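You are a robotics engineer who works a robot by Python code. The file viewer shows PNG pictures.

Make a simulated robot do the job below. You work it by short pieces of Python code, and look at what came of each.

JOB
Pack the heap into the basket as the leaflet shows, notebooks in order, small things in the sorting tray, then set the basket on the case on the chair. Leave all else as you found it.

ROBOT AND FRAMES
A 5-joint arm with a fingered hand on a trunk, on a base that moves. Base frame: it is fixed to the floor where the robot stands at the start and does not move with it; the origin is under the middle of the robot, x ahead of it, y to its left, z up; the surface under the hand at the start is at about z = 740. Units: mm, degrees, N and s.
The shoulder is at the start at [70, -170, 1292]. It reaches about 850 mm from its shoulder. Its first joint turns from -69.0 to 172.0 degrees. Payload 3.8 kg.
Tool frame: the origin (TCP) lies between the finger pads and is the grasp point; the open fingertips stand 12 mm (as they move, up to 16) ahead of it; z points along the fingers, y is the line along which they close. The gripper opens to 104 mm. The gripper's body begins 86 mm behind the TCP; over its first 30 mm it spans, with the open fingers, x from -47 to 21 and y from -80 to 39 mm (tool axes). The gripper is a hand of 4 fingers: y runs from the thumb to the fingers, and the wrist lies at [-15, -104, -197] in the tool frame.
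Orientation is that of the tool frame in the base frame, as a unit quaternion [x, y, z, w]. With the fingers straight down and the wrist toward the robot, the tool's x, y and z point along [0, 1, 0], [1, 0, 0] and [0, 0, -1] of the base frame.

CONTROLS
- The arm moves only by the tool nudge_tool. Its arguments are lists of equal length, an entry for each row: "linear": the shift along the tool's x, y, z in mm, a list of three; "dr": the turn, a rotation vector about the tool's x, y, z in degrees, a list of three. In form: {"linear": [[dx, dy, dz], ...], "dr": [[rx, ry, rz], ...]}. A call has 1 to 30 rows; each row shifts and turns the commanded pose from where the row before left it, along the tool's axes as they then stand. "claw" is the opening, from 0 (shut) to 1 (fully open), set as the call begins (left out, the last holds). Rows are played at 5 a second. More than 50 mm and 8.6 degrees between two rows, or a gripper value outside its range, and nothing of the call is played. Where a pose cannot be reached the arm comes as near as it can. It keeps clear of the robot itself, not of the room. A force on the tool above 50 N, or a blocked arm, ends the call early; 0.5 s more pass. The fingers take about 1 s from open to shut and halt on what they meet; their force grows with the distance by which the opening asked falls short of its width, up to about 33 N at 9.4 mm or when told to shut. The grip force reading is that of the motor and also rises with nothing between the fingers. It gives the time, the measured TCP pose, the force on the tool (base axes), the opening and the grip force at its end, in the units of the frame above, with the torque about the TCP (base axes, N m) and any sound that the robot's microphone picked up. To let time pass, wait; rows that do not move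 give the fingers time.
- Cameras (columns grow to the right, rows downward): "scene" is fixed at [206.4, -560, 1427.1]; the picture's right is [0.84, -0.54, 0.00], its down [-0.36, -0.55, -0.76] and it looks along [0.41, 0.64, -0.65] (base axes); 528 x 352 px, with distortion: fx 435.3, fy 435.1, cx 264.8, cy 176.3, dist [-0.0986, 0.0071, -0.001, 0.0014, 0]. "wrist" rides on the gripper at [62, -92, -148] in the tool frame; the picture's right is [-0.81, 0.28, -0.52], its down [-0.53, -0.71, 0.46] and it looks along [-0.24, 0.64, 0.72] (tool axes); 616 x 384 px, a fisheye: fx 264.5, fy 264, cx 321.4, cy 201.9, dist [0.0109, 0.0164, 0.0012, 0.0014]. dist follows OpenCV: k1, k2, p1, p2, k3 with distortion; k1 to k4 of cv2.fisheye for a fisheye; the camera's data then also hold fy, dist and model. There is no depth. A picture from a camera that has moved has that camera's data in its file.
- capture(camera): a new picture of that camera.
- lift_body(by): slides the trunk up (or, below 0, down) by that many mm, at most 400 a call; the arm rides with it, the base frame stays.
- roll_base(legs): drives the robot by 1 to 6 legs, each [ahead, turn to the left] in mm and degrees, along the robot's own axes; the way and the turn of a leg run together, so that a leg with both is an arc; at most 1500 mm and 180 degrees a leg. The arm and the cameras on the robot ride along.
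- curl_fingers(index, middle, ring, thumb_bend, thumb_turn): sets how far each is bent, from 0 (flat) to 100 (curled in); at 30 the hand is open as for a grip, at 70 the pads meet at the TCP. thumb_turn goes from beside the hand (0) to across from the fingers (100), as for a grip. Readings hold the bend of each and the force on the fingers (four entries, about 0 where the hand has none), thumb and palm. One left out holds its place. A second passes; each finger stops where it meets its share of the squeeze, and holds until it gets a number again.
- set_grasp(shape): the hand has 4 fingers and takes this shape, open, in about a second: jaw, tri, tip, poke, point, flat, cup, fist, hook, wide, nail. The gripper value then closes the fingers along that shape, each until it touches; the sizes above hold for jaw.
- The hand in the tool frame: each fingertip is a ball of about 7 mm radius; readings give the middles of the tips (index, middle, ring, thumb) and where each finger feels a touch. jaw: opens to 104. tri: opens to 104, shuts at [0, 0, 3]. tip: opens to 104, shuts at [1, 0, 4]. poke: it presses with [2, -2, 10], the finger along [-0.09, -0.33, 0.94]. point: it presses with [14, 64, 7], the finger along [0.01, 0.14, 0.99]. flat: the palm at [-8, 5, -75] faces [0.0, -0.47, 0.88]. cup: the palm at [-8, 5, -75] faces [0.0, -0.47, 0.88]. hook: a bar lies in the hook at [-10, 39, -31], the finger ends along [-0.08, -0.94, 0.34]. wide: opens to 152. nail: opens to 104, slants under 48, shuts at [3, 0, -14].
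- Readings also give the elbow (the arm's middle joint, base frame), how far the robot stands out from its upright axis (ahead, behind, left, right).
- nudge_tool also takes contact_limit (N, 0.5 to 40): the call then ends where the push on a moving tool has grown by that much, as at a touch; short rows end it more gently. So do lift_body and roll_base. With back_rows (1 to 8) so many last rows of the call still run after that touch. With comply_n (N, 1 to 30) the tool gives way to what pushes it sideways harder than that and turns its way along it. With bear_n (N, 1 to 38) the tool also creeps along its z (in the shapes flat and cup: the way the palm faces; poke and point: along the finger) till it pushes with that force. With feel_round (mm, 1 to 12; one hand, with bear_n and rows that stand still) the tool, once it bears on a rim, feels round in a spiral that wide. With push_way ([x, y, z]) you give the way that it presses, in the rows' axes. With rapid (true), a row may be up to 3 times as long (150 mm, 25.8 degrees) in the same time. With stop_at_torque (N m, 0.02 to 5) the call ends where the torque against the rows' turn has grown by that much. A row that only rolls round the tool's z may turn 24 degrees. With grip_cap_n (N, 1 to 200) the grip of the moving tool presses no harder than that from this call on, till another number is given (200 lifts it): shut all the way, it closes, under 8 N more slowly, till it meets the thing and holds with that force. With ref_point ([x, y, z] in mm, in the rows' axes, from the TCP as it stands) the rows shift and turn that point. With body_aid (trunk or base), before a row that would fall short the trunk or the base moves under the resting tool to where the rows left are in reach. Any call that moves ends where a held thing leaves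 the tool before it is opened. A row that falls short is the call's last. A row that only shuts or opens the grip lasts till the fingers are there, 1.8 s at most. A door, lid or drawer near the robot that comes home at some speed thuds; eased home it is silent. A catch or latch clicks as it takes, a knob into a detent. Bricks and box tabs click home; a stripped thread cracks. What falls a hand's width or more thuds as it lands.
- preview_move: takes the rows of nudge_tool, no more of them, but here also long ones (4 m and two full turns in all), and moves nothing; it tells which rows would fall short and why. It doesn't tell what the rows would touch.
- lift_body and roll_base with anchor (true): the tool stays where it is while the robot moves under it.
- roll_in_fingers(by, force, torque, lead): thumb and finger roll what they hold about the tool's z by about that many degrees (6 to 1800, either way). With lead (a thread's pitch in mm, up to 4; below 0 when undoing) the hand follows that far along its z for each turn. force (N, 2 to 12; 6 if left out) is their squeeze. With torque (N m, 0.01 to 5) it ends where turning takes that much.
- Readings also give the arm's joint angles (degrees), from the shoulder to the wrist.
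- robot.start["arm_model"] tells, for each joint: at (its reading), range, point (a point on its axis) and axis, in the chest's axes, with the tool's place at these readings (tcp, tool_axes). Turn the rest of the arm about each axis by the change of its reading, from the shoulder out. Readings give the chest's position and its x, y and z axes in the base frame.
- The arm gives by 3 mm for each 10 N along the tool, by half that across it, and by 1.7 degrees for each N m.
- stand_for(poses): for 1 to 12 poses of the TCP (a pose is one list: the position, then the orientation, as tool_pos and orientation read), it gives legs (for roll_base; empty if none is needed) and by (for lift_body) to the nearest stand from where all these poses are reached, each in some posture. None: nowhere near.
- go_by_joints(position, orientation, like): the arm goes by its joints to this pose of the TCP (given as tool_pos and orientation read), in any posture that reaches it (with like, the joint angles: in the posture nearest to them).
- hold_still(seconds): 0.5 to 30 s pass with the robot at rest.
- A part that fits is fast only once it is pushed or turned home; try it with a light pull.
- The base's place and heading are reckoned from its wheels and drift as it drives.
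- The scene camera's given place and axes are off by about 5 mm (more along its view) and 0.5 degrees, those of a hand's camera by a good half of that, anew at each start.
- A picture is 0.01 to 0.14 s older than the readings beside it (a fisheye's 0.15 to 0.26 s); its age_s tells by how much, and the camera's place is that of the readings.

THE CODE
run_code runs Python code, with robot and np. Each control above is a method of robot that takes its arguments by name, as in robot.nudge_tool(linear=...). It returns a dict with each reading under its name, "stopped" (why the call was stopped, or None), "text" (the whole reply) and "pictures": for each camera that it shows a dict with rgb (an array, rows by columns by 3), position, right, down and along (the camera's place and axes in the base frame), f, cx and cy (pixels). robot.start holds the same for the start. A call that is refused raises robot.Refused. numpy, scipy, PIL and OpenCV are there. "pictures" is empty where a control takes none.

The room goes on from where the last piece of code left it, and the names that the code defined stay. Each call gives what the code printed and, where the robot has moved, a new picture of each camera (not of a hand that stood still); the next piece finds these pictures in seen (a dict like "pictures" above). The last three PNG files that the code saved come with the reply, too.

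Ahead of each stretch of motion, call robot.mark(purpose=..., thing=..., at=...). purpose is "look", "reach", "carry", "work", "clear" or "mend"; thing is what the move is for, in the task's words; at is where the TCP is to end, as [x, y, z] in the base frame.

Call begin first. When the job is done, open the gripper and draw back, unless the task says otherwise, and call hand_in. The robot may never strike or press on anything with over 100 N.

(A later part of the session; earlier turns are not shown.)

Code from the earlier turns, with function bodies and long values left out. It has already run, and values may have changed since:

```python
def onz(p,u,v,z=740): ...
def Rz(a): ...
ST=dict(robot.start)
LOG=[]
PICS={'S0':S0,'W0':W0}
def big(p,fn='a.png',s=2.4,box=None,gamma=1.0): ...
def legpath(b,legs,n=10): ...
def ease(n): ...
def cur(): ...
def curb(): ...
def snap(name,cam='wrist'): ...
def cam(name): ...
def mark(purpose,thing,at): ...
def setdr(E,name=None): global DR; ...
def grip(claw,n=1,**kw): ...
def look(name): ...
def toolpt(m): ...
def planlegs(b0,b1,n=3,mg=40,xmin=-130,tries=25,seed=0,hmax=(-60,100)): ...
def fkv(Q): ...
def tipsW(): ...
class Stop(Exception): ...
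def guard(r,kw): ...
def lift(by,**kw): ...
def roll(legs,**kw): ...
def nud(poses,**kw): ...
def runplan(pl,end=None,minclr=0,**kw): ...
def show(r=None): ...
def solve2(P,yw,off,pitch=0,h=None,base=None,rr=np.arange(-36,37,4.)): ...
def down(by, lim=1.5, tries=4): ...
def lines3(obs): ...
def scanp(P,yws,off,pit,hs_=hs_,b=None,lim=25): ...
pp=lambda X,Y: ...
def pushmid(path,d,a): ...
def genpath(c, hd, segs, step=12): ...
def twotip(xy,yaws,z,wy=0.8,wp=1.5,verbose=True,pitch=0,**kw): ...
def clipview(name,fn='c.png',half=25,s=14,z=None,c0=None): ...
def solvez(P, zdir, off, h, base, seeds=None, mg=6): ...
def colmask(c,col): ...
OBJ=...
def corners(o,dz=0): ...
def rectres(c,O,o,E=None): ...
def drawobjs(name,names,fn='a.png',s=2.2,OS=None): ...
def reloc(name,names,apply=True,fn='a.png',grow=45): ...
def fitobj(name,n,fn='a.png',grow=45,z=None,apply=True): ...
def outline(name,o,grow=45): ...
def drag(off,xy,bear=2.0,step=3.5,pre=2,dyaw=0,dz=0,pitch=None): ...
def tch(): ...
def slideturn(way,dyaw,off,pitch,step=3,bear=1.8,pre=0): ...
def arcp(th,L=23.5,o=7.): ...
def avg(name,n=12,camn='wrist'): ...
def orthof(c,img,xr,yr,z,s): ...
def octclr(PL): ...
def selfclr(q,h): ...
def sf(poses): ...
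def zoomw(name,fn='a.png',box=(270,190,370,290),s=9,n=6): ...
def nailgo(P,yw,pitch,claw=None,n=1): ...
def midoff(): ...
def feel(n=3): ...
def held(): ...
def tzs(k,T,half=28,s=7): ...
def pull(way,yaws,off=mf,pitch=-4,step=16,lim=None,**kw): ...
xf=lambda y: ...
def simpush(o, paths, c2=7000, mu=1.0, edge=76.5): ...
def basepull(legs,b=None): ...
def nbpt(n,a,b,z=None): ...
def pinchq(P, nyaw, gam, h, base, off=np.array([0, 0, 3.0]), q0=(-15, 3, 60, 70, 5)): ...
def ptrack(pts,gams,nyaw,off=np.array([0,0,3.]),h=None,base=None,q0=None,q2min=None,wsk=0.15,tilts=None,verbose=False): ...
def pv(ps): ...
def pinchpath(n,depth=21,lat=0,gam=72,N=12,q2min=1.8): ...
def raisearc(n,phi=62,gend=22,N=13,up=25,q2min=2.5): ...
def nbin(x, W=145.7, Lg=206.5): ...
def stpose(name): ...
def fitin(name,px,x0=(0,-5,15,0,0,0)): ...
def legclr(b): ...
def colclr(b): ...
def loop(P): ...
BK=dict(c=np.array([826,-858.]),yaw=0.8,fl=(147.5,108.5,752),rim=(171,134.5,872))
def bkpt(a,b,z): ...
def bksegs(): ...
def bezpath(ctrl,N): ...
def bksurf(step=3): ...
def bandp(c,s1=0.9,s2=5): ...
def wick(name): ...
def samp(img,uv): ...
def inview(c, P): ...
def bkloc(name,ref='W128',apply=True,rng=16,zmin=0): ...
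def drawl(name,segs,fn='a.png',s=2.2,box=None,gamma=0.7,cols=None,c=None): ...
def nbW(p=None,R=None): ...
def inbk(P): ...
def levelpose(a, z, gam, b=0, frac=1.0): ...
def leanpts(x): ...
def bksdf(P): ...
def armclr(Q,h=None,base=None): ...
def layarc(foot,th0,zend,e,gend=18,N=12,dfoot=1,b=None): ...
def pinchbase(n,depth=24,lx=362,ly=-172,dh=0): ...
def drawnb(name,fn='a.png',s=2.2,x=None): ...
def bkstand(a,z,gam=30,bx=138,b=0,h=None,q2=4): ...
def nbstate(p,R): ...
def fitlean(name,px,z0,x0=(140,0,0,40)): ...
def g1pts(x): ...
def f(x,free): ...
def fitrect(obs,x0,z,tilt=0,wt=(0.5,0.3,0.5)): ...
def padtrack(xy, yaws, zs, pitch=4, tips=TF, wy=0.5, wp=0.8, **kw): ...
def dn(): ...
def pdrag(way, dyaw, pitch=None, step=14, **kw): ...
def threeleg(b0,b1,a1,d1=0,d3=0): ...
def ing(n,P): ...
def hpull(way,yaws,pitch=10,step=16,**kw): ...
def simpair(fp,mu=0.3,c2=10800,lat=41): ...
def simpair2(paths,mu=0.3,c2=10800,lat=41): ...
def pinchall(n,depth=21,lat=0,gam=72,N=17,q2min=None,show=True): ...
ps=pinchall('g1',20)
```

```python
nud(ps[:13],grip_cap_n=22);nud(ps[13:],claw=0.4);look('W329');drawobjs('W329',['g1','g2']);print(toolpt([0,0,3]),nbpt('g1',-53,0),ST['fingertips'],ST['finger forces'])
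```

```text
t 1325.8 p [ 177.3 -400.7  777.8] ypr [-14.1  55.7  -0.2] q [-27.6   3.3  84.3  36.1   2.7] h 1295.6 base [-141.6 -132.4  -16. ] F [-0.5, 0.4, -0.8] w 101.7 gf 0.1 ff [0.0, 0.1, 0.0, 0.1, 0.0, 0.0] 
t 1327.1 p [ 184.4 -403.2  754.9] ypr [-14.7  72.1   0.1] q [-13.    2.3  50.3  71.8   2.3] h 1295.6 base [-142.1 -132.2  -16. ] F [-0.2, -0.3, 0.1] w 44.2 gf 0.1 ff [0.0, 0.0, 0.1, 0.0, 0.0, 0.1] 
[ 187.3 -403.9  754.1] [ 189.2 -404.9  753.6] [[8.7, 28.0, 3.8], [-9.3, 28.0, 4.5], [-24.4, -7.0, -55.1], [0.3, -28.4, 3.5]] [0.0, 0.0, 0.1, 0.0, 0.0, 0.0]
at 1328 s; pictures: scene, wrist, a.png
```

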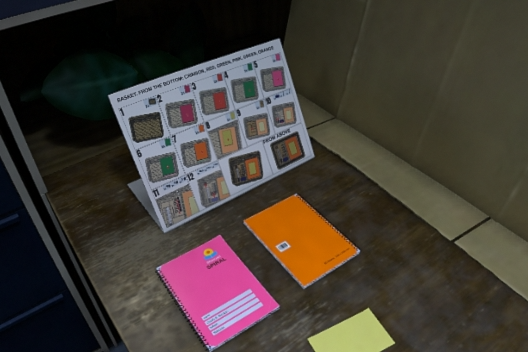

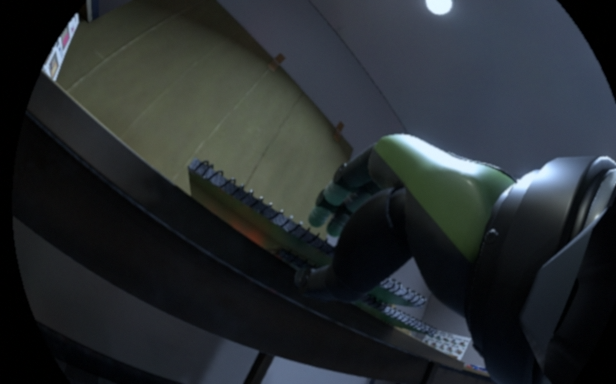

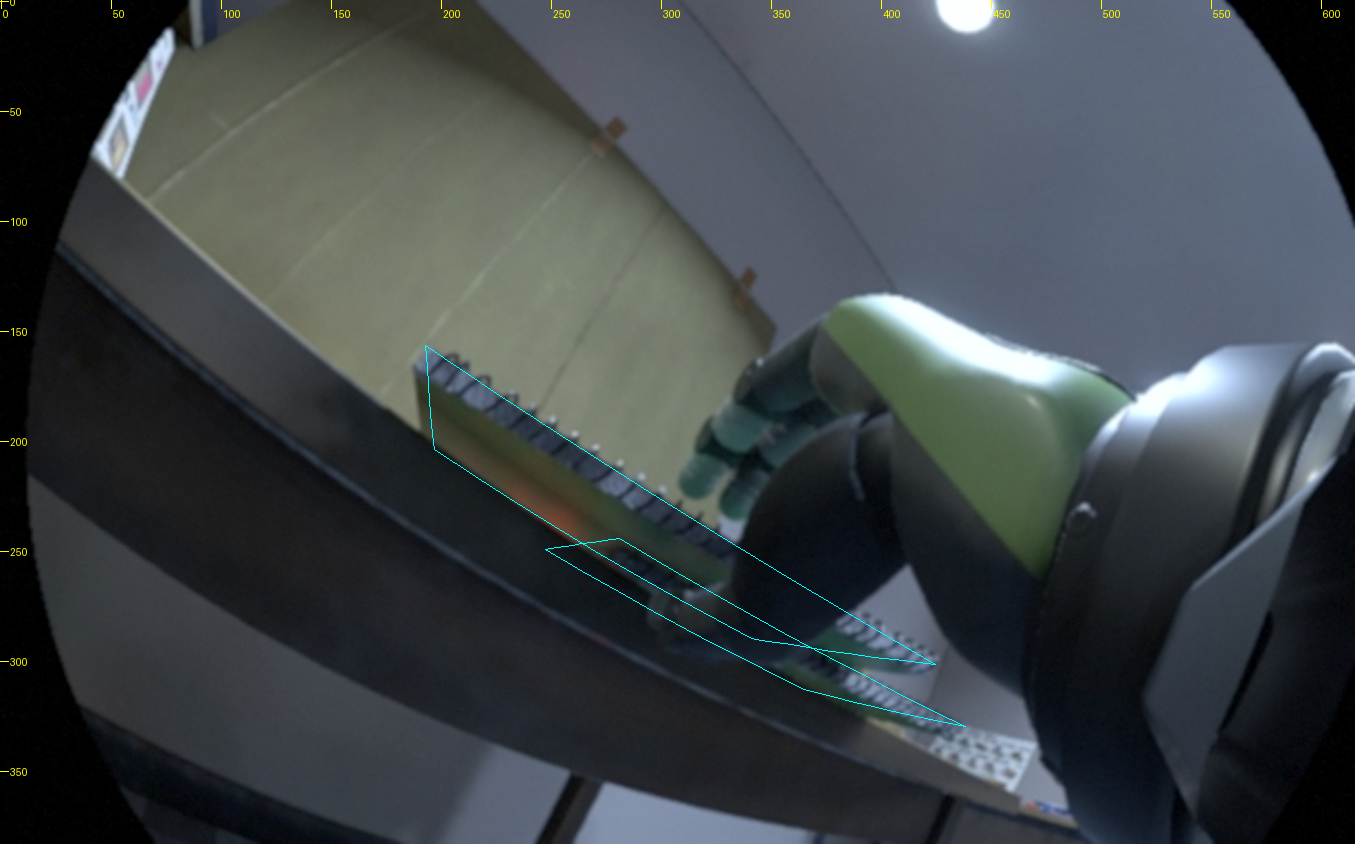

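```python
grip(0,n=4,grip_cap_n=22);look('W330');drawobjs('W330',['g1','g2'],'b.png');print(ST['fingertips'],[l for l in ST['text'].split('\n') if l.startswith(('touch','mean'))])
ps,Q=raisearc('g1',q2min=2.3);print(Q[[0,6,-1]].round(1))
if 1<ST['gripper_width']<6 and pv(ps):
    mark('carry','green notebook',bkpt(70,0,785))
    nud(ps);look('W331');big(PICS['W331'],'a.png',s=2.2,gamma=0.7);print(ST['fingertips'],[l for l in ST['text'].split('\n') if l.startswith(('touch','mean'))])
```

```text
t 1330.3 p [ 185.2 -403.9  755.9] ypr [-14.7  72.4   0. ] q [-12.9   2.2  50.3  72.    2.3] h 1295.6 base [-142.3 -132.1  -16. ] F [-0.3, -0.8, 3.1] w 2.9 gf 22.4 ff [10.6, 12.1, 0.0, 0.0, 19.2, 0.1] 
    ['mean force: [-0.1, -0.32, 1.3]', 'touch: [[6.7, 3.1, 5.7], [-2.5, 4.1, 8.1], -, [0.2, -6.8, 1.5]]']
[[7.0, 6.4, 3.0], [-13.1, 7.0, 3.1], [-25.0, -5.7, -64.4], [0.1, -11.1, 3.6]] ['mean force: [0.63, 0.61, 2.36]', 'touch: [[7.3, 1.8, 5.6], [-16.0, 2.7, 8.0], -, [-0.2, -6.8, 1.2]]']
[[-14.6   2.4  54.4  68.9   2.5]
 [-29.    4.4 103.5  11.5   3.9]
 [-14.1   3.2 126.3 -53.2   3.6]]
13 rows: every row is in reach
t 1333.9 p [ 253.4 -422.9  894. ] ypr [-17.3  21.5   0.1] q [-13.8   3.4 125.9 -53.6   4. ] h 1297.3 base [-142.8 -132.   -16. ] F [-0.4, 0.5, -1.0] w 3.6 gf 22.4 ff [9.3, 9.5, 0.0, 0.0, 19.3, 0.0] 
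    ['touch: [[8.2, 1.9, 2.6], [-13.3, 3.0, 3.0], -, [-3.2, -4.3, 1.5]]']
[[8.9, 4.9, 2.4], [-8.8, 7.4, 3.3], [-24.8, -4.2, -65.1], [-3.7, -8.8, 2.2]] ['mean force: [0.0, -0.03, -1.16]', 'touch: [[7.8, 1.5, 3.2], [-10.4, 4.3, 4.2], -, [-2.4, -5.5, 2.0]]']
at 1334 s; pictures: scene, wrist, b.png, a.png
```

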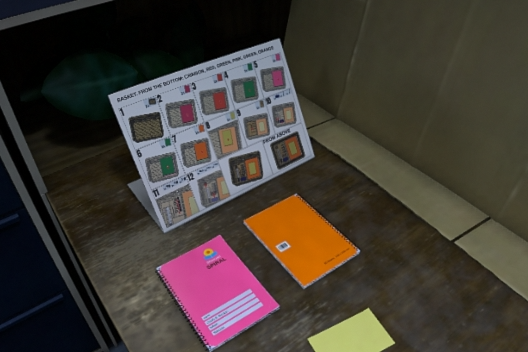

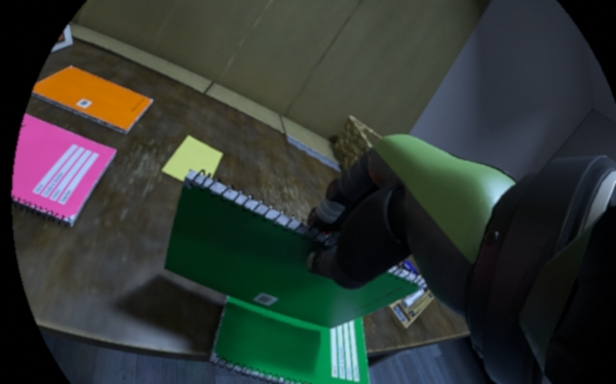

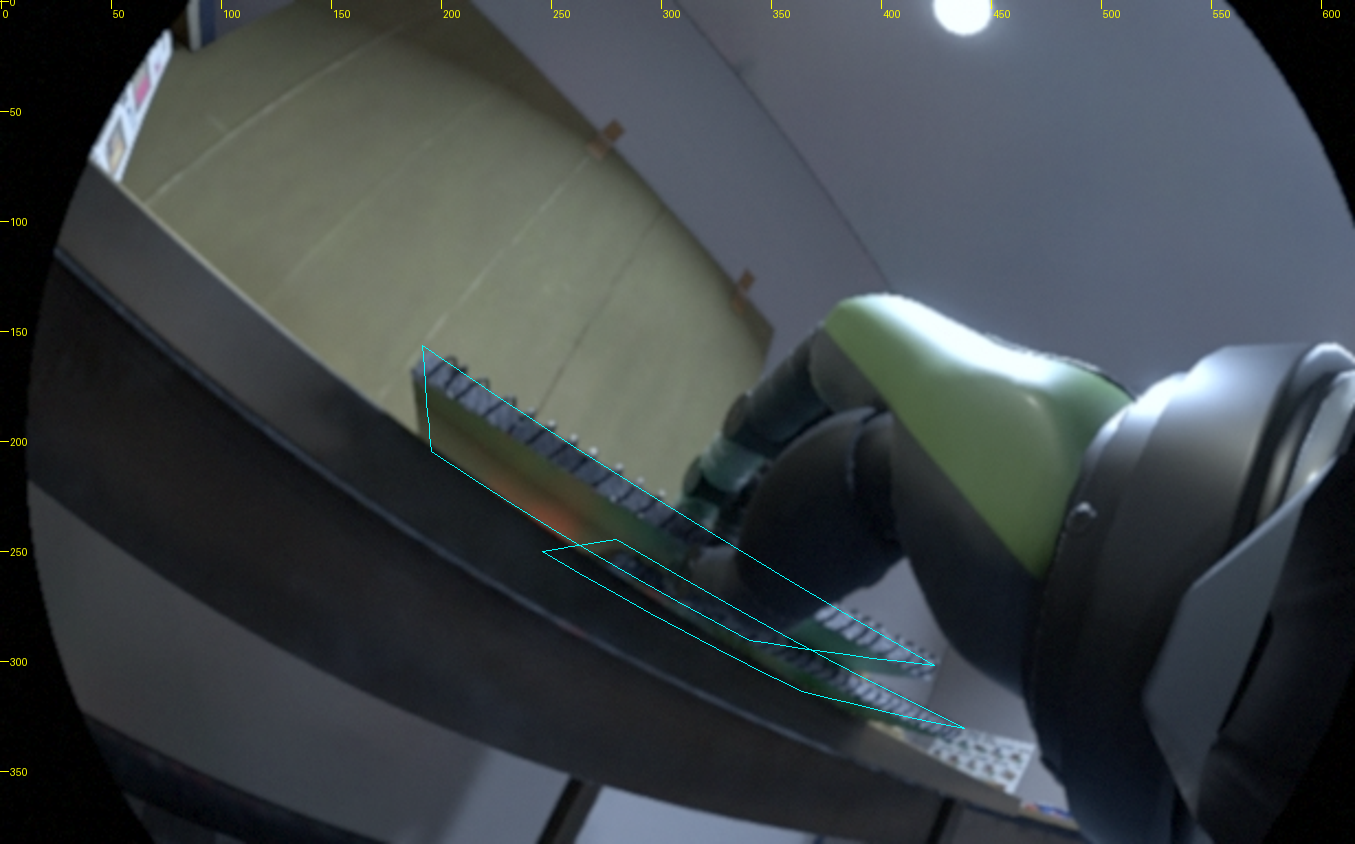

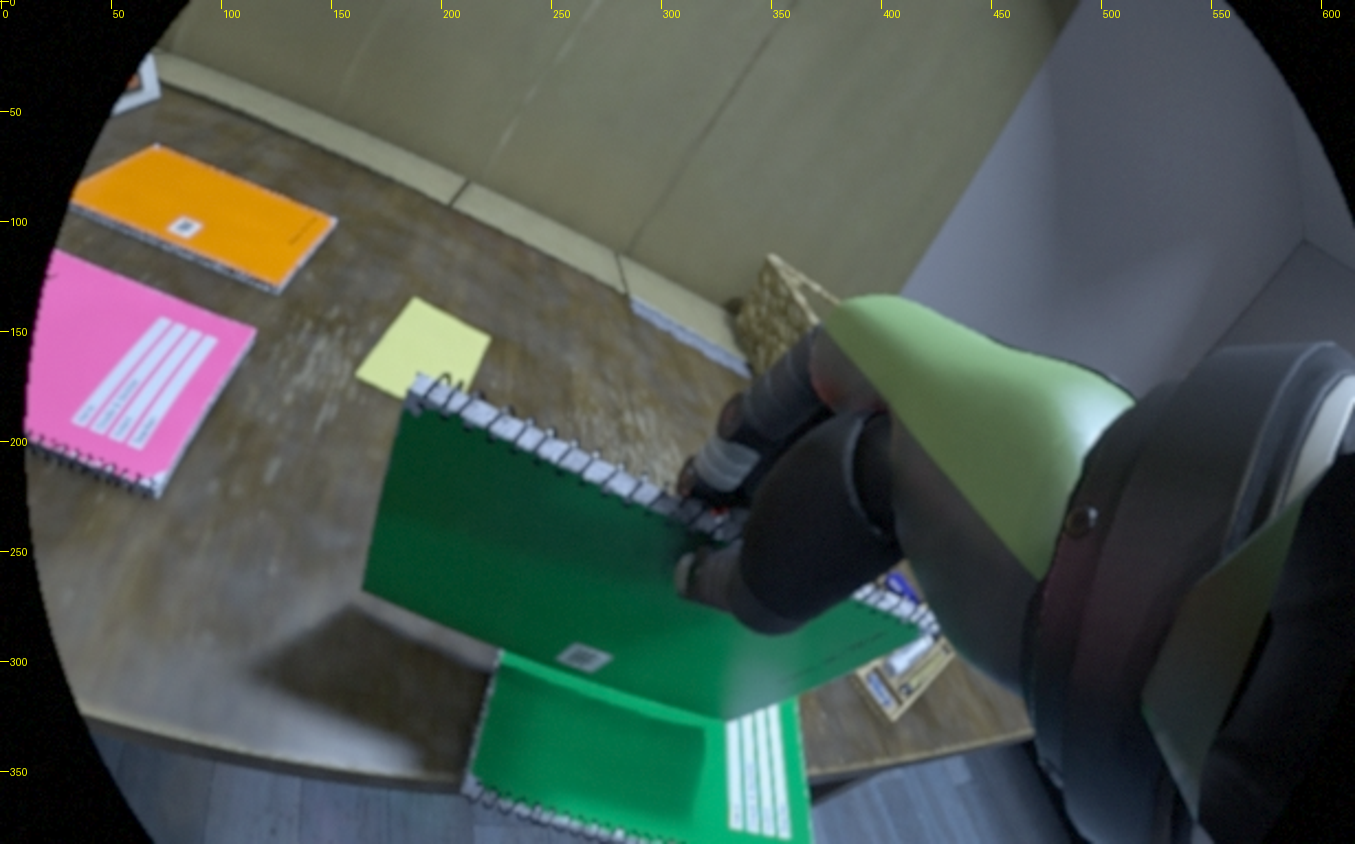

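```python
reloc('W331',['pink','orange'],fn='b.png')
NI=fitin('W331',[(184,178),(164.5,267),(330.5,328),(426,287.5)]);print(nbW().round())
c=cam('W331');A_,B_=onz(c,211,359,749.3),onz(c,227,295.5,749.3);print(A_,B_)
OBJ['g2'][:2]=[268,-512];fitobj('W331','g2',fn=None);fitobj('W331','card',fn=None);drawobjs('W331',['g2','card'],'b.png')
OVER=[corners('g2')[:,:2]]
Ebt=np.r_[np.array([613-5.7,-669.6-16.7])-Rz(1.9)[:2,:2]@[613,-669.6],1.9]
def b2t(b): return np.r_[Rz(Ebt[2])[:2,:2]@np.array(b[:2],float)+Ebt[:2],b[2]+Ebt[2]]
x=bkstand(135,774,h=1290,q2=4,bx=115)
for bb in ([115,-700,2],[125,-695,1],[115,-690,1]): print(b2t(bb).round(1),round(colclr(b2t(bb))))
```

```text
reloc shift [ 8.2 -6.3 -1. ] at [ 489.8 -137.4] inliers {'pink': 118, 'orange': 118} 0.94
base [-134.5 -126.8  -17. ]
[-0.4 -4.6 12.5 -0.4  7.9 -8.4] [ 0.1 -0.1 -0.3  0.2  0.6 -0.3 -0.3  0.3  0.2]
[[ 268. -321.  900.]
 [ 300. -333.  759.]
 [ 263. -536.  767.]
 [ 231. -524.  908.]]
[ 216.6 -392.   749.3] [ 292.8 -408.   749.3]
g2 [ 270.6 -507.2  -10.4] moved [2.6 4.8 1.9] n 126 inl 0.44
card [ 533.8 -330.9   -5.7] moved [8.  0.6 0.7] n 73 inl 0.77
q [ 46.6   4.   37.  -16.8   6.8] base 115 [-634.6   -1.2] h 1290.0 res [ 0.  0.  0.  0. -0. -0.  0.  0.] col 106
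[ 110.6 -733.2    3.9] 54
[ 120.4 -727.9    2.9] 50
[ 110.3 -723.2    2.9] 61
at 1334 s; pictures: b.png
```

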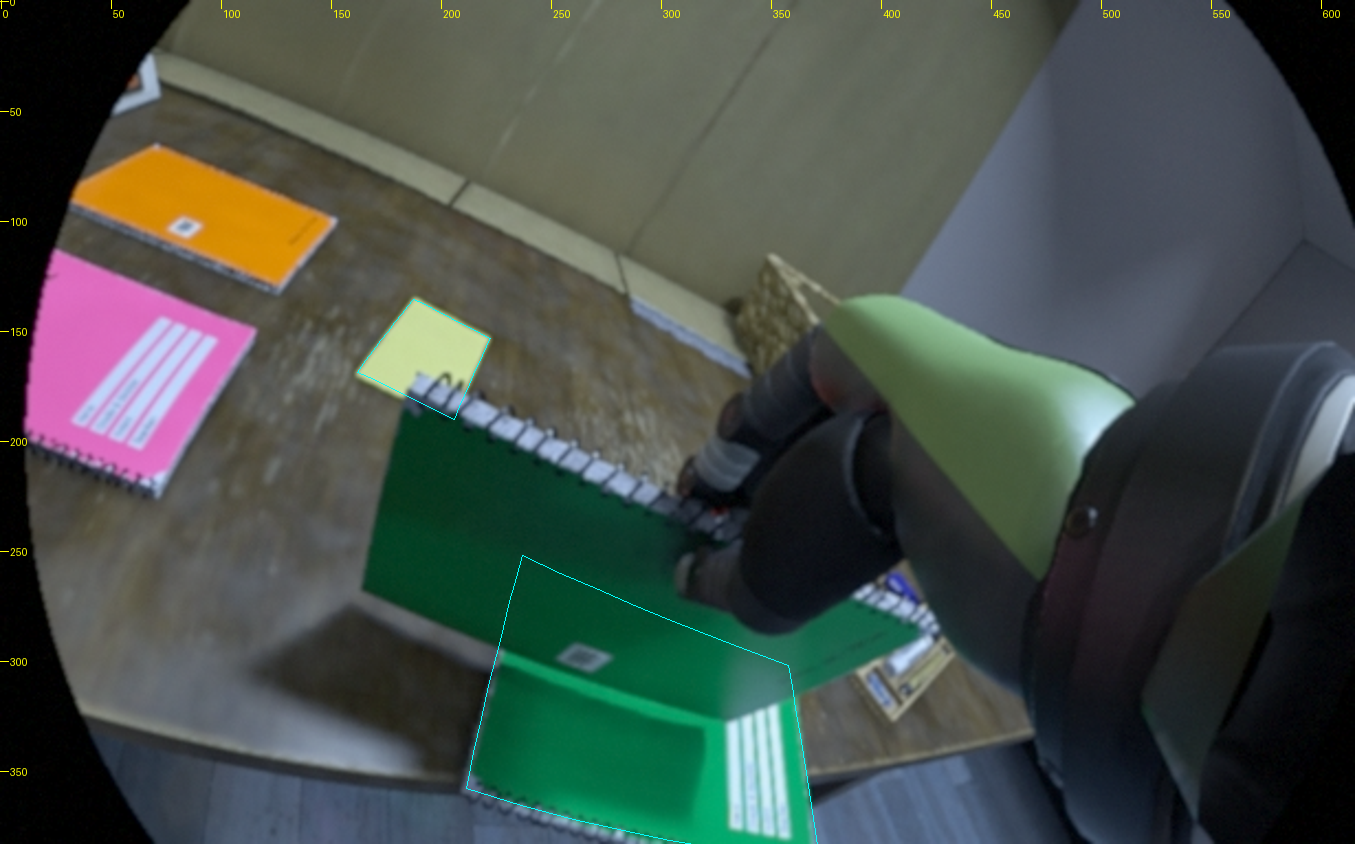

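```python
bT=b2t([125,-682,1]);print(bT)
L=planlegs(curb(),bT,n=3,mg=45,hmax=(-110,60),xmin=-165)
def sweep(L,dz=85):
    P=legpath(curb(),L,n=5);Wl=(nbW()-np.r_[curb()[:2],0])@Rz(curb()[2])
    for b in P[::2]:
        W=Wl@Rz(b[2]).T+np.r_[b[:2],dz];print(b.round(),W[1:3].round().tolist(),bksdf(np.linspace(W[1],W[2],9)).min().round())
sweep(L)
```

```text
[ 120.  -714.9    2.9]
legs [[91.3, -61.9], [453.3, 1.3], [142.6, 80.5]] cost 4.47 via [[-76.0, -191.0, -79.0], [16.0, -635.0, -78.0], [120.0, -715.0, 3.0]] col 45
[-134. -127.  -17.] [[300.0, -333.0, 844.0], [263.0, -536.0, 852.0]] 437.0
[-103. -145.  -42.] [[205.0, -514.0, 844.0], [87.0, -682.0, 852.0]] 500.0
[ -82. -174.  -67.] [[43.0, -638.0, 844.0], [-135.0, -742.0, 852.0]] 619.0
[ -59. -280.  -79.] [[-34.0, -761.0, 844.0], [-230.0, -824.0, 852.0]] 689.0
[ -22. -458.  -78.] [[7.0, -938.0, 844.0], [-189.0, -1003.0, 852.0]] 651.0
[  16. -635.  -78.] [[50.0, -1115.0, 844.0], [-145.0, -1182.0, 852.0]] 622.0
[  43. -685.  -45.] [[327.0, -1073.0, 844.0], [198.0, -1233.0, 852.0]] 342.0
[  92. -712.  -13.] [[539.0, -889.0, 844.0], [515.0, -1094.0, 852.0]] 118.0
at 1334 s; pictures: none, as the robot has not moved
```

```python
lift(85);roll(L);look('W332');drawnb('W332');print(ST['fingertips'])
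```

```text
t 1336.0 p [ 256.3 -425.   977.9] ypr [-18.4  21.5   0.1] q [-13.8   3.4 125.6 -53.4   4. ] h 1382.3 base [-135.1 -126.5  -17. ] F [0.4, -0.7, -0.7] w 2.8 gf 22.1 ff [12.2, 10.0, 0.0, 0.0, 22.5, 0.1] 
    ['touch: [[9.8, 2.2, 2.7], [-13.3, 1.2, 2.8], -, [-1.1, -6.5, 2.6]]']
t 1345.2 p [ 613.1 -865.9  978.7] ypr [ 2.  21.3  0.1] q [-13.8   3.4 125.8 -53.6   4.1] h 1382.2 base [ 143.1 -722.7    3.3] F [-1.0, -0.6, -1.3] w 0.0 gf 21.8 ff [10.7, 10.0, 0.0, 0.1, 21.4, 0.0] 
    ['touch: [[10.6, -0.5, 1.9], [-7.0, 3.9, 4.3], -, [-0.1, -5.5, 3.0]]']
[[6.5, 5.1, 3.0], [-6.4, 8.2, 4.8], [-24.8, -4.2, -65.1], [-3.9, -10.6, 2.3]]
at 1346 s; pictures: scene, wrist, a.png
```

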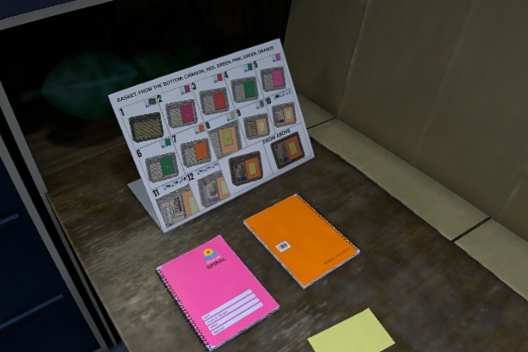

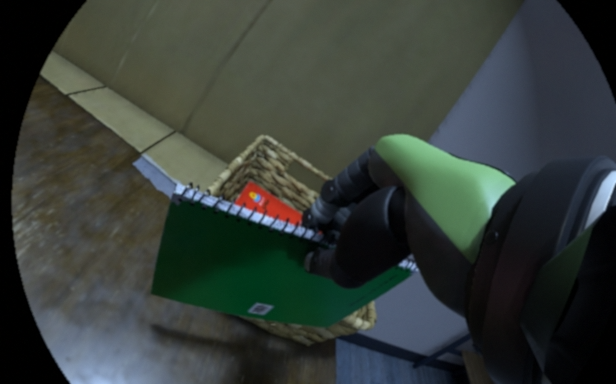

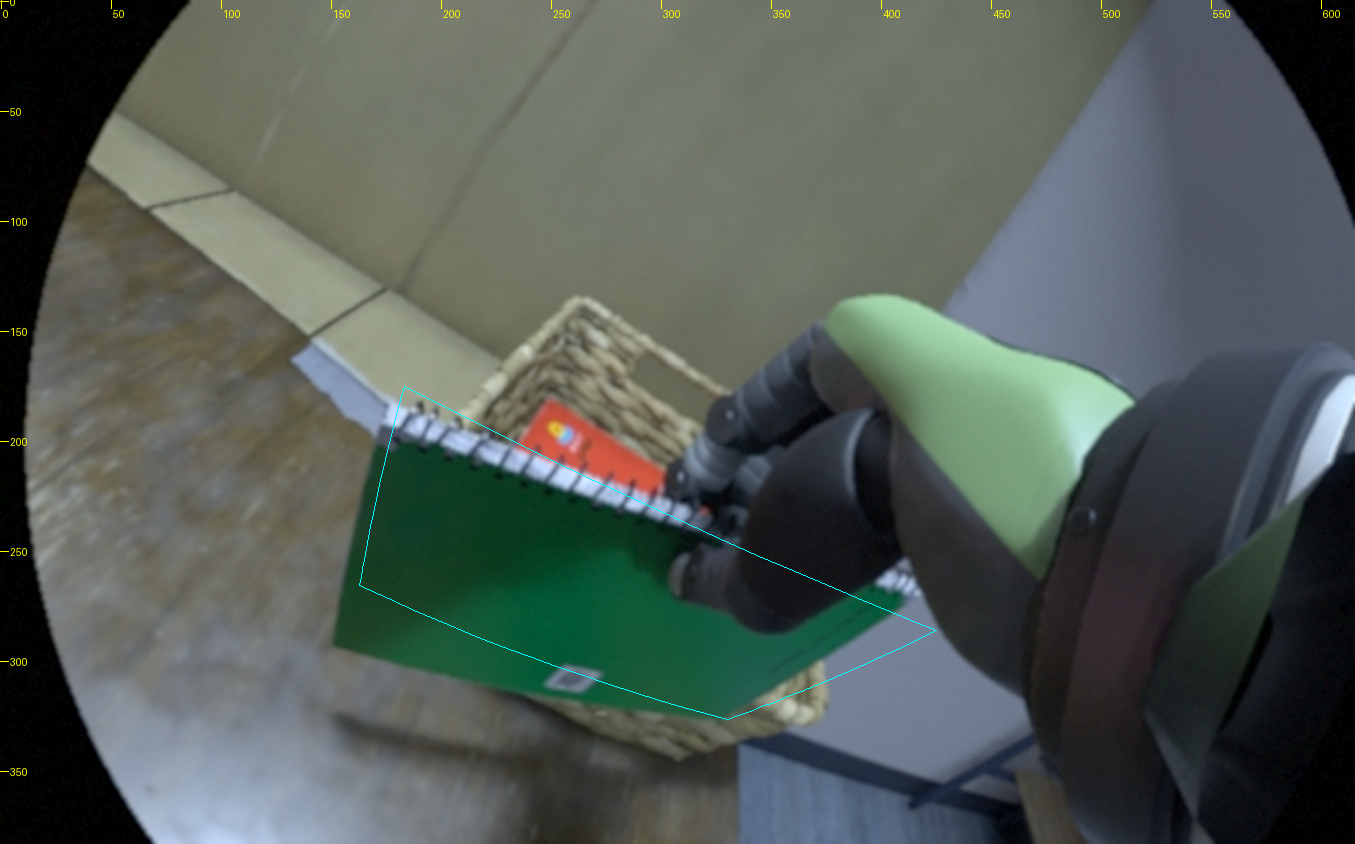

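```python
NI=fitin('W332',[(173,191),(151,293),(327,326.5),(417,266)]);print(nbW().round())
setdr(np.r_[-Rz(-Ebt[2])[:2,:2]@Ebt[:2],-Ebt[2]],'W332');print(curb())
bkloc('W332',zmin=775,rng=32);drawnb('W332');print(nbstate(*cur()))
for r in LOG[-6:]: print(r['clock'],r['fingertips'][0],r['fingertips'][1],r['fingertips'][3],r['finger forces'])
```

```text
[  1.5  -2.8  10.8  -1.7  15.6 -18.3] [-0.2 -0.4 -0.2  0.7  0.4 -0.9  0.   1.   1.1]
[[ 575. -767.  983.]
 [ 590. -770.  838.]
 [ 659. -964.  849.]
 [ 644. -961.  994.]]
[ 147.7 -690.6    1.4]
basket seen shifted by [ 10.6 -16.2  -0.9  -1.5] ncc [   0.7 1709.6] next [np.float32(0.65), np.float32(0.61), np.float32(0.61), np.float32(0.6)]
base [ 134.2 -687.3    2.4]
('strike 18.2 lean 5.1 spin -3.1', array([[-259.1,  122.9,  983. ],
       [-244.4,  119.3,  838.1],
       [-180.9,  -76.9,  849.4],
       [-195.6,  -73.3,  994.3]]))
1330.8 [7.0, 6.4, 3.0] [-13.1, 7.0, 3.1] [0.1, -11.1, 3.6] [9.4, 14.2, 0.0, 0.1, 20.6, 0.0]
1333.9 [7.9, 6.3, 4.3] [-12.8, 7.9, 3.8] [-2.8, -8.5, 1.3] [9.3, 9.5, 0.0, 0.0, 19.3, 0.0]
1334.4 [8.9, 4.9, 2.4] [-8.8, 7.4, 3.3] [-3.7, -8.8, 2.2] [9.1, 11.4, 0.0, 0.0, 20.8, 0.1]
1336.0 [10.3, 5.8, 3.4] [-14.9, 5.8, 4.9] [-1.0, -9.2, 1.8] [12.2, 10.0, 0.0, 0.0, 22.5, 0.1]
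1345.2 [12.7, 3.7, 2.6] [-6.4, 8.2, 4.8] [-2.5, -10.1, 1.7] [10.7, 10.0, 0.0, 0.1, 21.4, 0.0]
1345.8 [6.5, 5.1, 3.0] [-6.4, 8.2, 4.8] [-3.9, -10.6, 2.3] [13.6, 10.0, 0.0, 0.1, 21.6, 0.0]
at 1346 s; pictures: a.png
```

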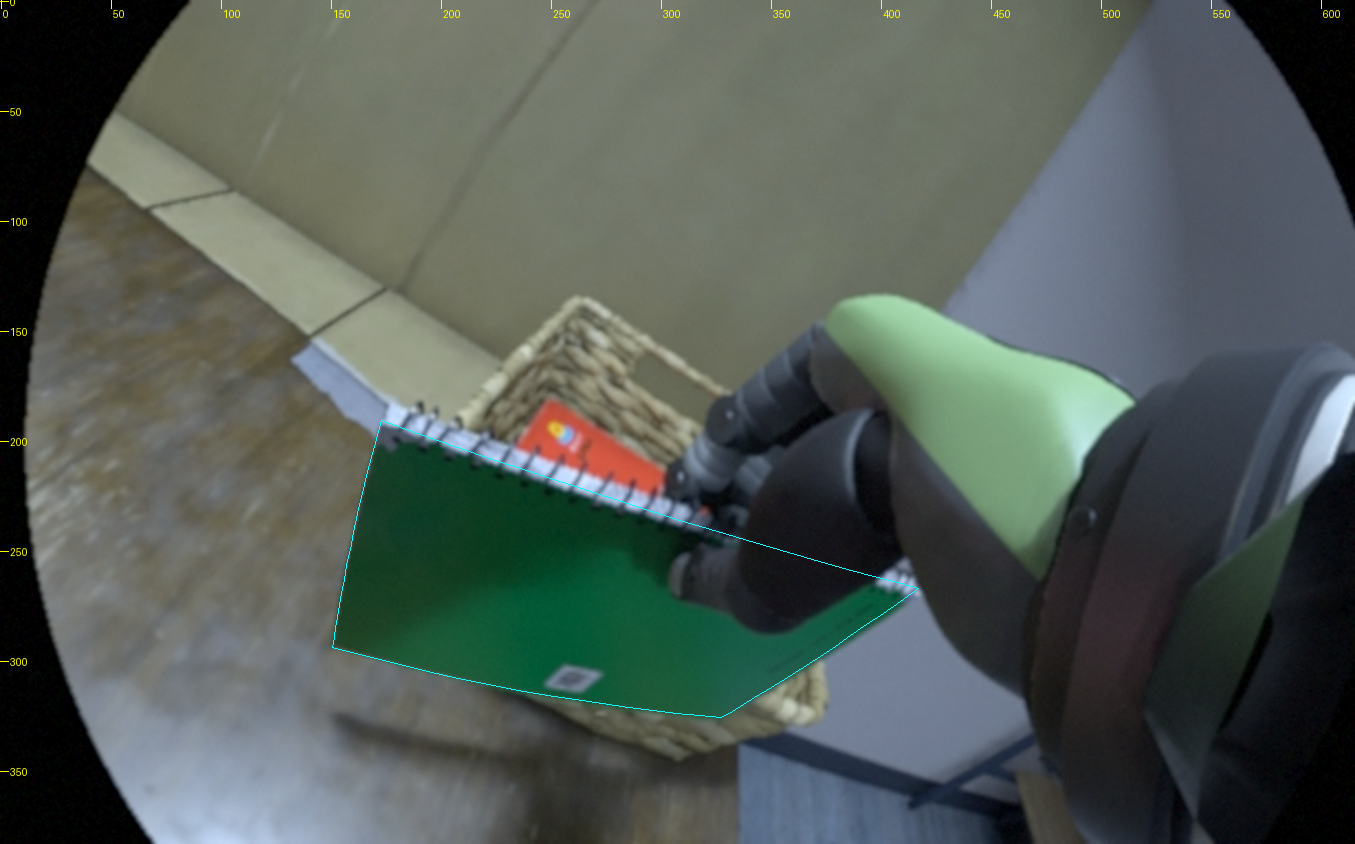

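```python
P0=toolpt([0,0,3]);pts,s=bezpath([P0,P0+[-25,0,100],(680,-860,1055),(885,-862,1035)],12)
ps,Q=ptrack(pts,21.4+(30-21.4)*s**2,0.8,wsk=0.0,tilts=4*s)
cl=[]
for (p,R),q in zip(ps,Q):
    W=nbW(p,R);e=np.linspace(W[1],W[2],9);cl.append(bksdf(e).min().round())
print(cl,nbstate(*ps[-1]))
if pv(ps) and min(cl)>10: nud(ps);snap('W333');drawnb('W333');print(ST['fingertips'])
```

```text
[np.float64(12.0), np.float64(15.0), np.float64(34.0), np.float64(38.0), np.float64(40.0), np.float64(43.0), np.float64(43.0), np.float64(41.0), np.float64(40.0), np.float64(38.0), np.float64(37.0), np.float64(36.0)] ('strike 12.9 lean 14.3 spin -1.9', array([[  30.4,   97.4, 1043.2],
       [  66.5,  100.5,  902.1],
       [ 110.7, -101.1,  909.1],
       [  74.6, -104.1, 1050.2]]))
12 rows: every row is in reach
t 1348.8 p [ 883.6 -861.  1038. ] ypr [-6.3 29.8  4.9] q [ 31.3   5.   74.2 -38.7   9.2] h 1382.2 base [ 134.2 -687.3    2.4] F [-1.1, 0.5, -0.8] w 1.6 gf 21.3 ff [11.0, 8.9, 0.0, 0.0, 20.4, 0.1] 
    ['touch: [[8.6, 2.5, 2.9], [-6.2, 1.2, 2.0], -, [2.4, -5.7, 3.0]]']
[[9.3, 6.7, 4.1], [-6.7, 6.1, 2.6], [-24.8, -4.2, -65.1], [2.1, -10.0, 2.5]]
at 1349 s; pictures: scene, wrist, a.png
```

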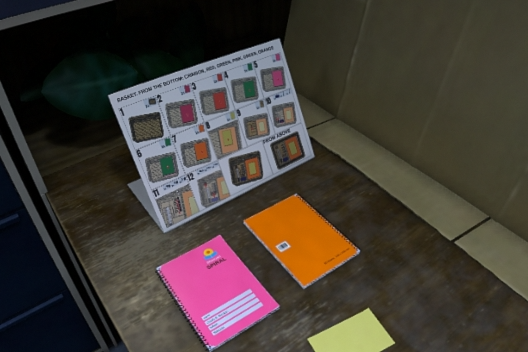

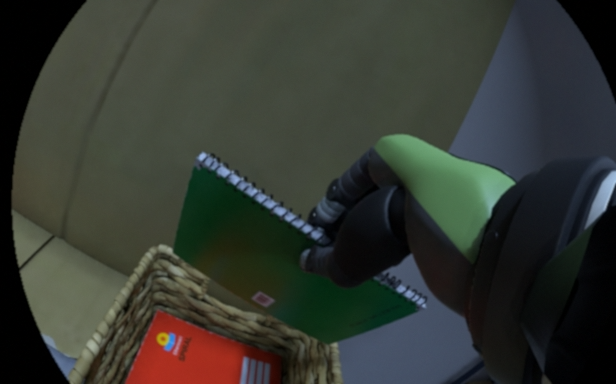

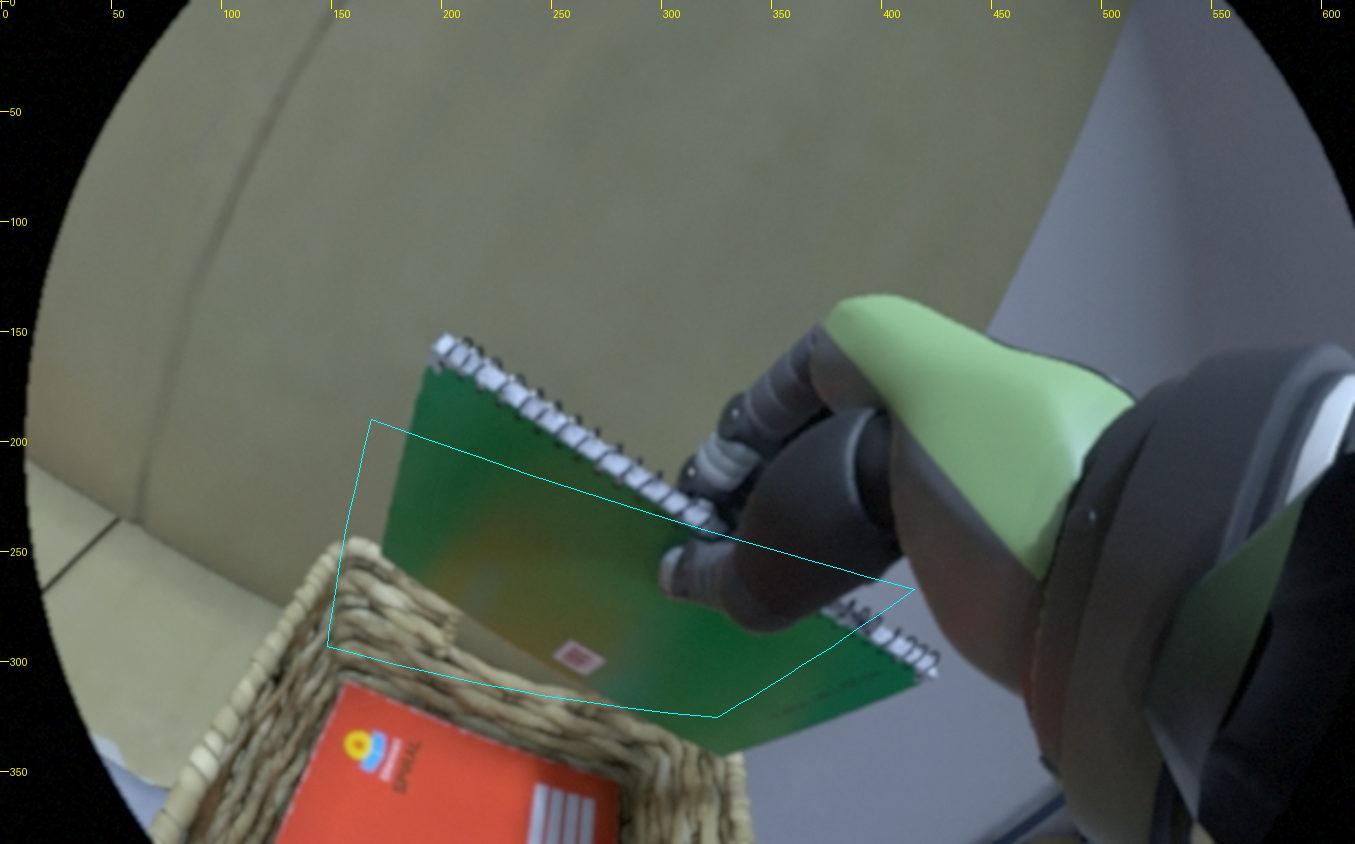

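```python
NI=fitin('W333',[(194.5,160),(173,252),(327,344),(426,307.5)]);bkloc('W333',zmin=778);print(nbstate(*cur()))
mb=nbin(NI)[1:3].mean(0);E0_=inbk(toolpt(mb));t=np.array(ease(4));t0_=np.degrees(np.arcsin(cur()[1][2,0]))
pts=[bkpt(*(E0_+(np.array([124,1,862])-E0_)*[s_**0.7,s_**0.7,s_])) for s_ in t]
for tl in (-4,-2,0):
    ps,Q=ptrack(pts,[30]*4,BK['yaw'],off=mb,wsk=0.0,tilts=t0_+(tl-t0_)*t);print(tl,nbstate(*ps[-1])[0])
```

```text
[-0.2 -4.8 11.  -1.9  7.9  3.3] [ 0.2 -0.7 -0.5  0.7  1.3 -0.7 -0.9  0.7  0.1]
basket seen shifted by [-1.7 -2.1  0.2  3.8] ncc [   0.8 1996.3] next [np.float32(0.61), np.float32(0.6), np.float32(0.58), np.float32(0.49)]
base [ 136.5 -682.4    2.2]
('strike -10.4 lean 21.7 spin 3.9', array([[  66.8,  100.5, 1052.8],
       [ 121.6,  101.2,  917.8],
       [  89.8, -102.4,  903.8],
       [  35.1, -103.1, 1038.9]]))
-4 strike -1.6 lean 22.3 spin -4.4
-2 strike -3.7 lean 22.3 spin -2.4
0 strike -5.7 lean 22.2 spin -0.4
at 1349 s; pictures: none, as the robot has not moved
```

```python
ps,Q=ptrack(pts,[30]*4,BK['yaw'],off=mb,wsk=0.0,tilts=t0_+(-2-t0_)*t)
if pv(ps):
    nud(ps);lift(-72);lift(-30,contact_limit=4);look('W334');drawnb('W334');print(nbstate(*cur()),[l for l in ST['text'].split('\n') if l.startswith(('touch','mean'))])
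```

```text
4 rows: every row is in reach
t 1350.1 p [ 904.1 -847.5  989.3] ypr [ 1.2 30.2 -2.4] q [ 34.5   3.3  58.8 -26.1   0.6] h 1382.2 base [ 136.7 -682.4    2.2] F [-0.7, 0.0, -0.4] w 1.9 gf 22.1 ff [10.9, 8.8, 0.0, 0.0, 20.1, 0.0] 
    ['touch: [[8.8, 2.7, 2.9], [-6.9, 1.0, 2.3], -, [2.4, -6.2, 3.6]]']
t 1351.5 p [ 904.3 -848.4  916.2] ypr [ 1.3 29.9 -2.6] q [ 34.7   3.3  58.8 -26.5   0.5] h 1309.0 base [ 136.  -681.6    2.2] F [0.2, 0.4, -1.2] w 1.1 gf 22.4 ff [10.8, 9.2, 0.0, 0.0, 20.4, 0.0] 
    ['touch: [[11.2, 1.9, 3.3], [-5.9, 1.0, 3.0], -, [1.9, -5.8, 3.5]]']
t 1353.8 p [ 902.5 -847.2  895.8] ypr [ 1.3 29.8 -2.4] q [ 34.5   3.2  59.4 -26.9   0.5] h 1287.3 base [ 135.2 -681.9    2.2] F [-0.5, 0.0, -0.9] w 1.3 gf 21.8 ff [10.1, 10.0, 0.0, 0.1, 20.3, 0.1] STOP the force on the tool changed by as much as was asked; the commanded pose is now the measured one
    ['touch: [[9.1, 3.0, 2.8], [-5.6, 0.1, 2.9], -, [2.7, -5.7, 3.6]]']
('strike -3.7 lean 22.2 spin -2.5', array([[  77. ,  113.1,  899. ],
       [ 131.4,  102.8,  764.3],
       [ 114.5, -102.9,  773.3],
       [  60.1,  -92.5,  908. ]])) ['mean force: [-0.4, 0.02, -0.26]', 'touch: [[9.3, 3.3, 4.0], [-7.4, 1.5, 3.6], -, [1.4, -5.6, 3.0]]']
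at 1354 s; pictures: scene, wrist, a.png
```

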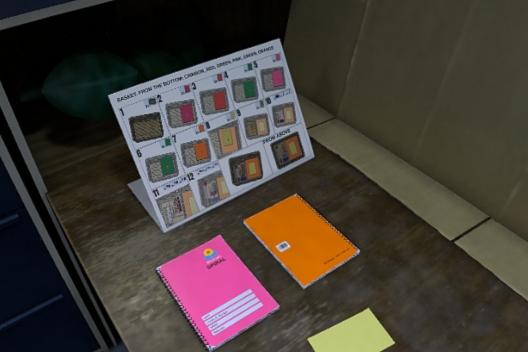

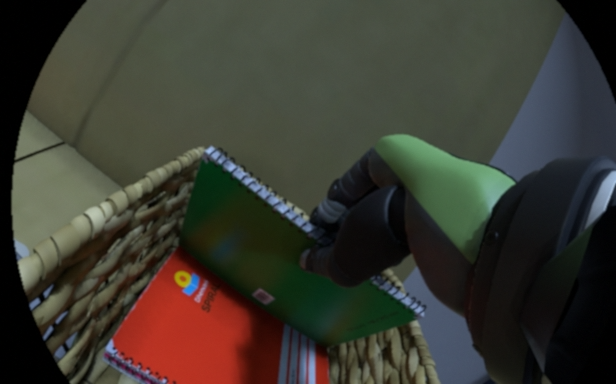

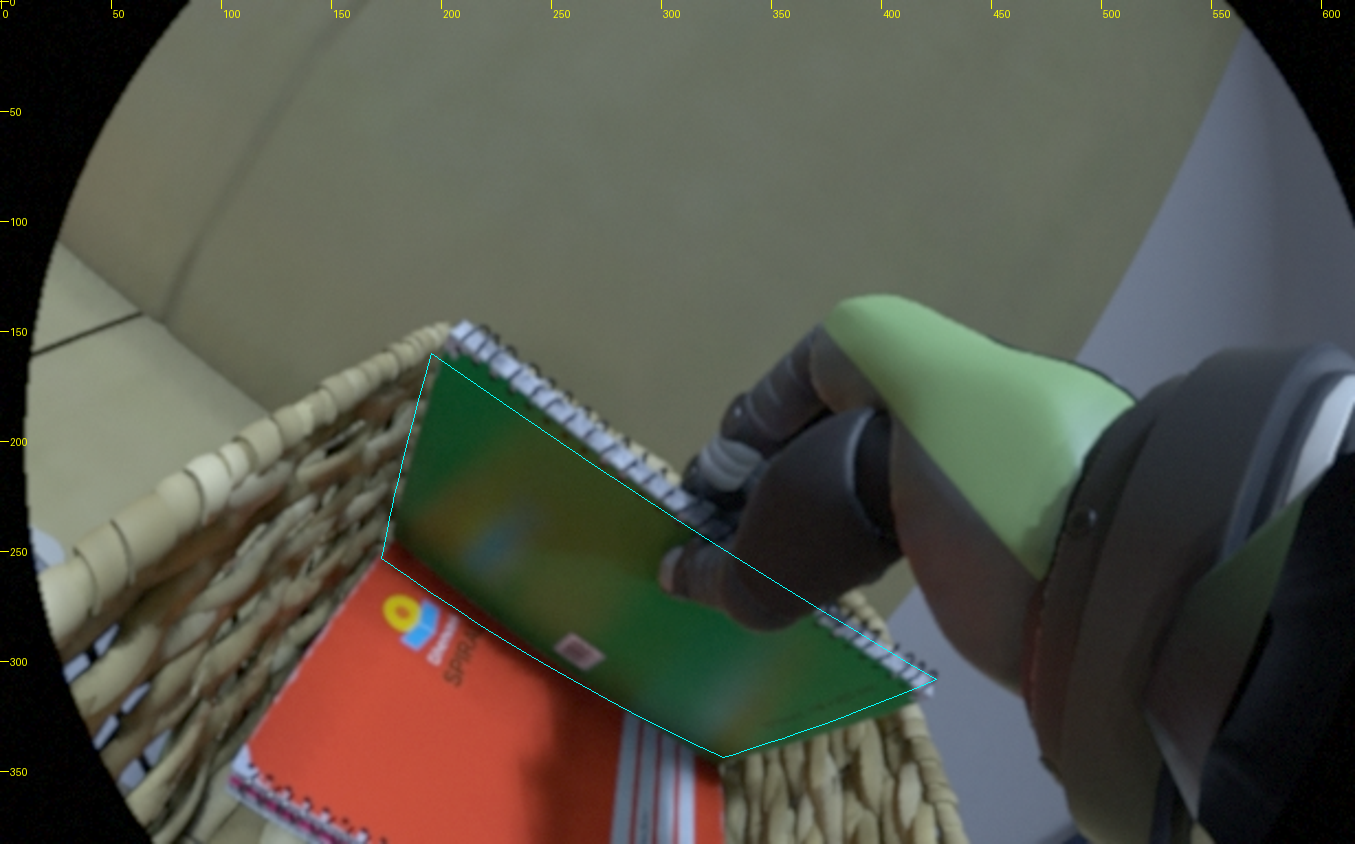

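```python
bkloc('W334',zmin=778,apply=False)
NI=fitin('W334',[(203,154),(178.5,245),(326,346.5),(424,315)]);print(nbstate(*cur()),inbk(cur()[0]))
```

```text
basket seen shifted by [-1.1  0.8  0.1 -0.2] ncc [   0.7 1268.7] next [np.float32(0.67), np.float32(0.65), np.float32(0.61), np.float32(0.48)]
[-0.1 -4.  10.8 -1.6  6.7  7.4] [ 0.1 -0.4 -0.3  0.5  0.5 -0.4 -0.3  0.5  0.5]
('strike -8.1 lean 23.5 spin -0.5', array([[  84. ,  112.6,  902.7],
       [ 141.4,  102.9,  769.1],
       [ 111.6, -101.4,  771.1],
       [  54.2,  -91.8,  904.6]])) [ 76.8   9.8 895.7]
at 1354 s; pictures: none, as the robot has not moved
```

```python
P0=toolpt([0,0,3]);t=np.array(ease(3));ps,Q=ptrack(P0+np.outer(t,[13,-6,-1.5]),[30]*3,BK['yaw'],wsk=0.0,tilts=-2-1.5*t)
nud(ps);snap('W335');drawnb('W335','b.png');print([l for l in ST['text'].split('\n') if l.startswith(('touch','mean'))])
grip(0.68,n=4);look('W336');big(PICS['W336'],'a.png',s=2.2,gamma=0.7);print([inbk(t).round(1) for t in tipsW()],[l for l in ST['text'].split('\n') if l.startswith(('touch','mean'))])
```

```text
t 1355.4 p [ 915.9 -853.   897.5] ypr [ 2.2 30.4 -4. ] q [ 37.6   3.6  53.7 -23.9  -0.7] h 1287.4 base [ 135.7 -682.3    2.2] F [-1.9, 1.0, 4.2] w 2.8 gf 21.7 ff [13.1, 9.1, 0.0, 0.0, 22.5, 0.0] 
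    ['touch: [[9.8, 4.3, 3.0], [-12.5, 0.5, 2.5], -, [1.3, -5.2, 2.9]]']
['touch: [[9.8, 4.3, 3.0], [-12.5, 0.5, 2.5], -, [1.3, -5.2, 2.9]]']
t 1358.4 p [ 916.3 -853.5  897. ] ypr [ 2.2 30.3 -4. ] q [ 37.6   3.6  53.8 -24.1  -0.7] h 1286.8 base [ 136.3 -681.1    2.2] F [-1.1, -0.2, 0.3] w 69.1 gf 0.1 ff [0.1, 0.0, 0.0, 0.0, 0.4, 0.0] 
    ['mean force: [-0.35, -0.08, 0.01]', 'touch: [-, -, -, [-1.5, -36.3, 2.7]]']
[array([129.2,  13.2, 913.3]), array([129. ,  -5.6, 915.6]), array([ 55.8, -18.6, 943.4]), array([ 53.1,   1.9, 872.2])] ['mean force: [-0.46, 0.22, -0.72]', 'touch: [-, -, -, [-1.1, -36.8, 1.4]]']
at 1359 s; pictures: scene, wrist, b.png, a.png
```

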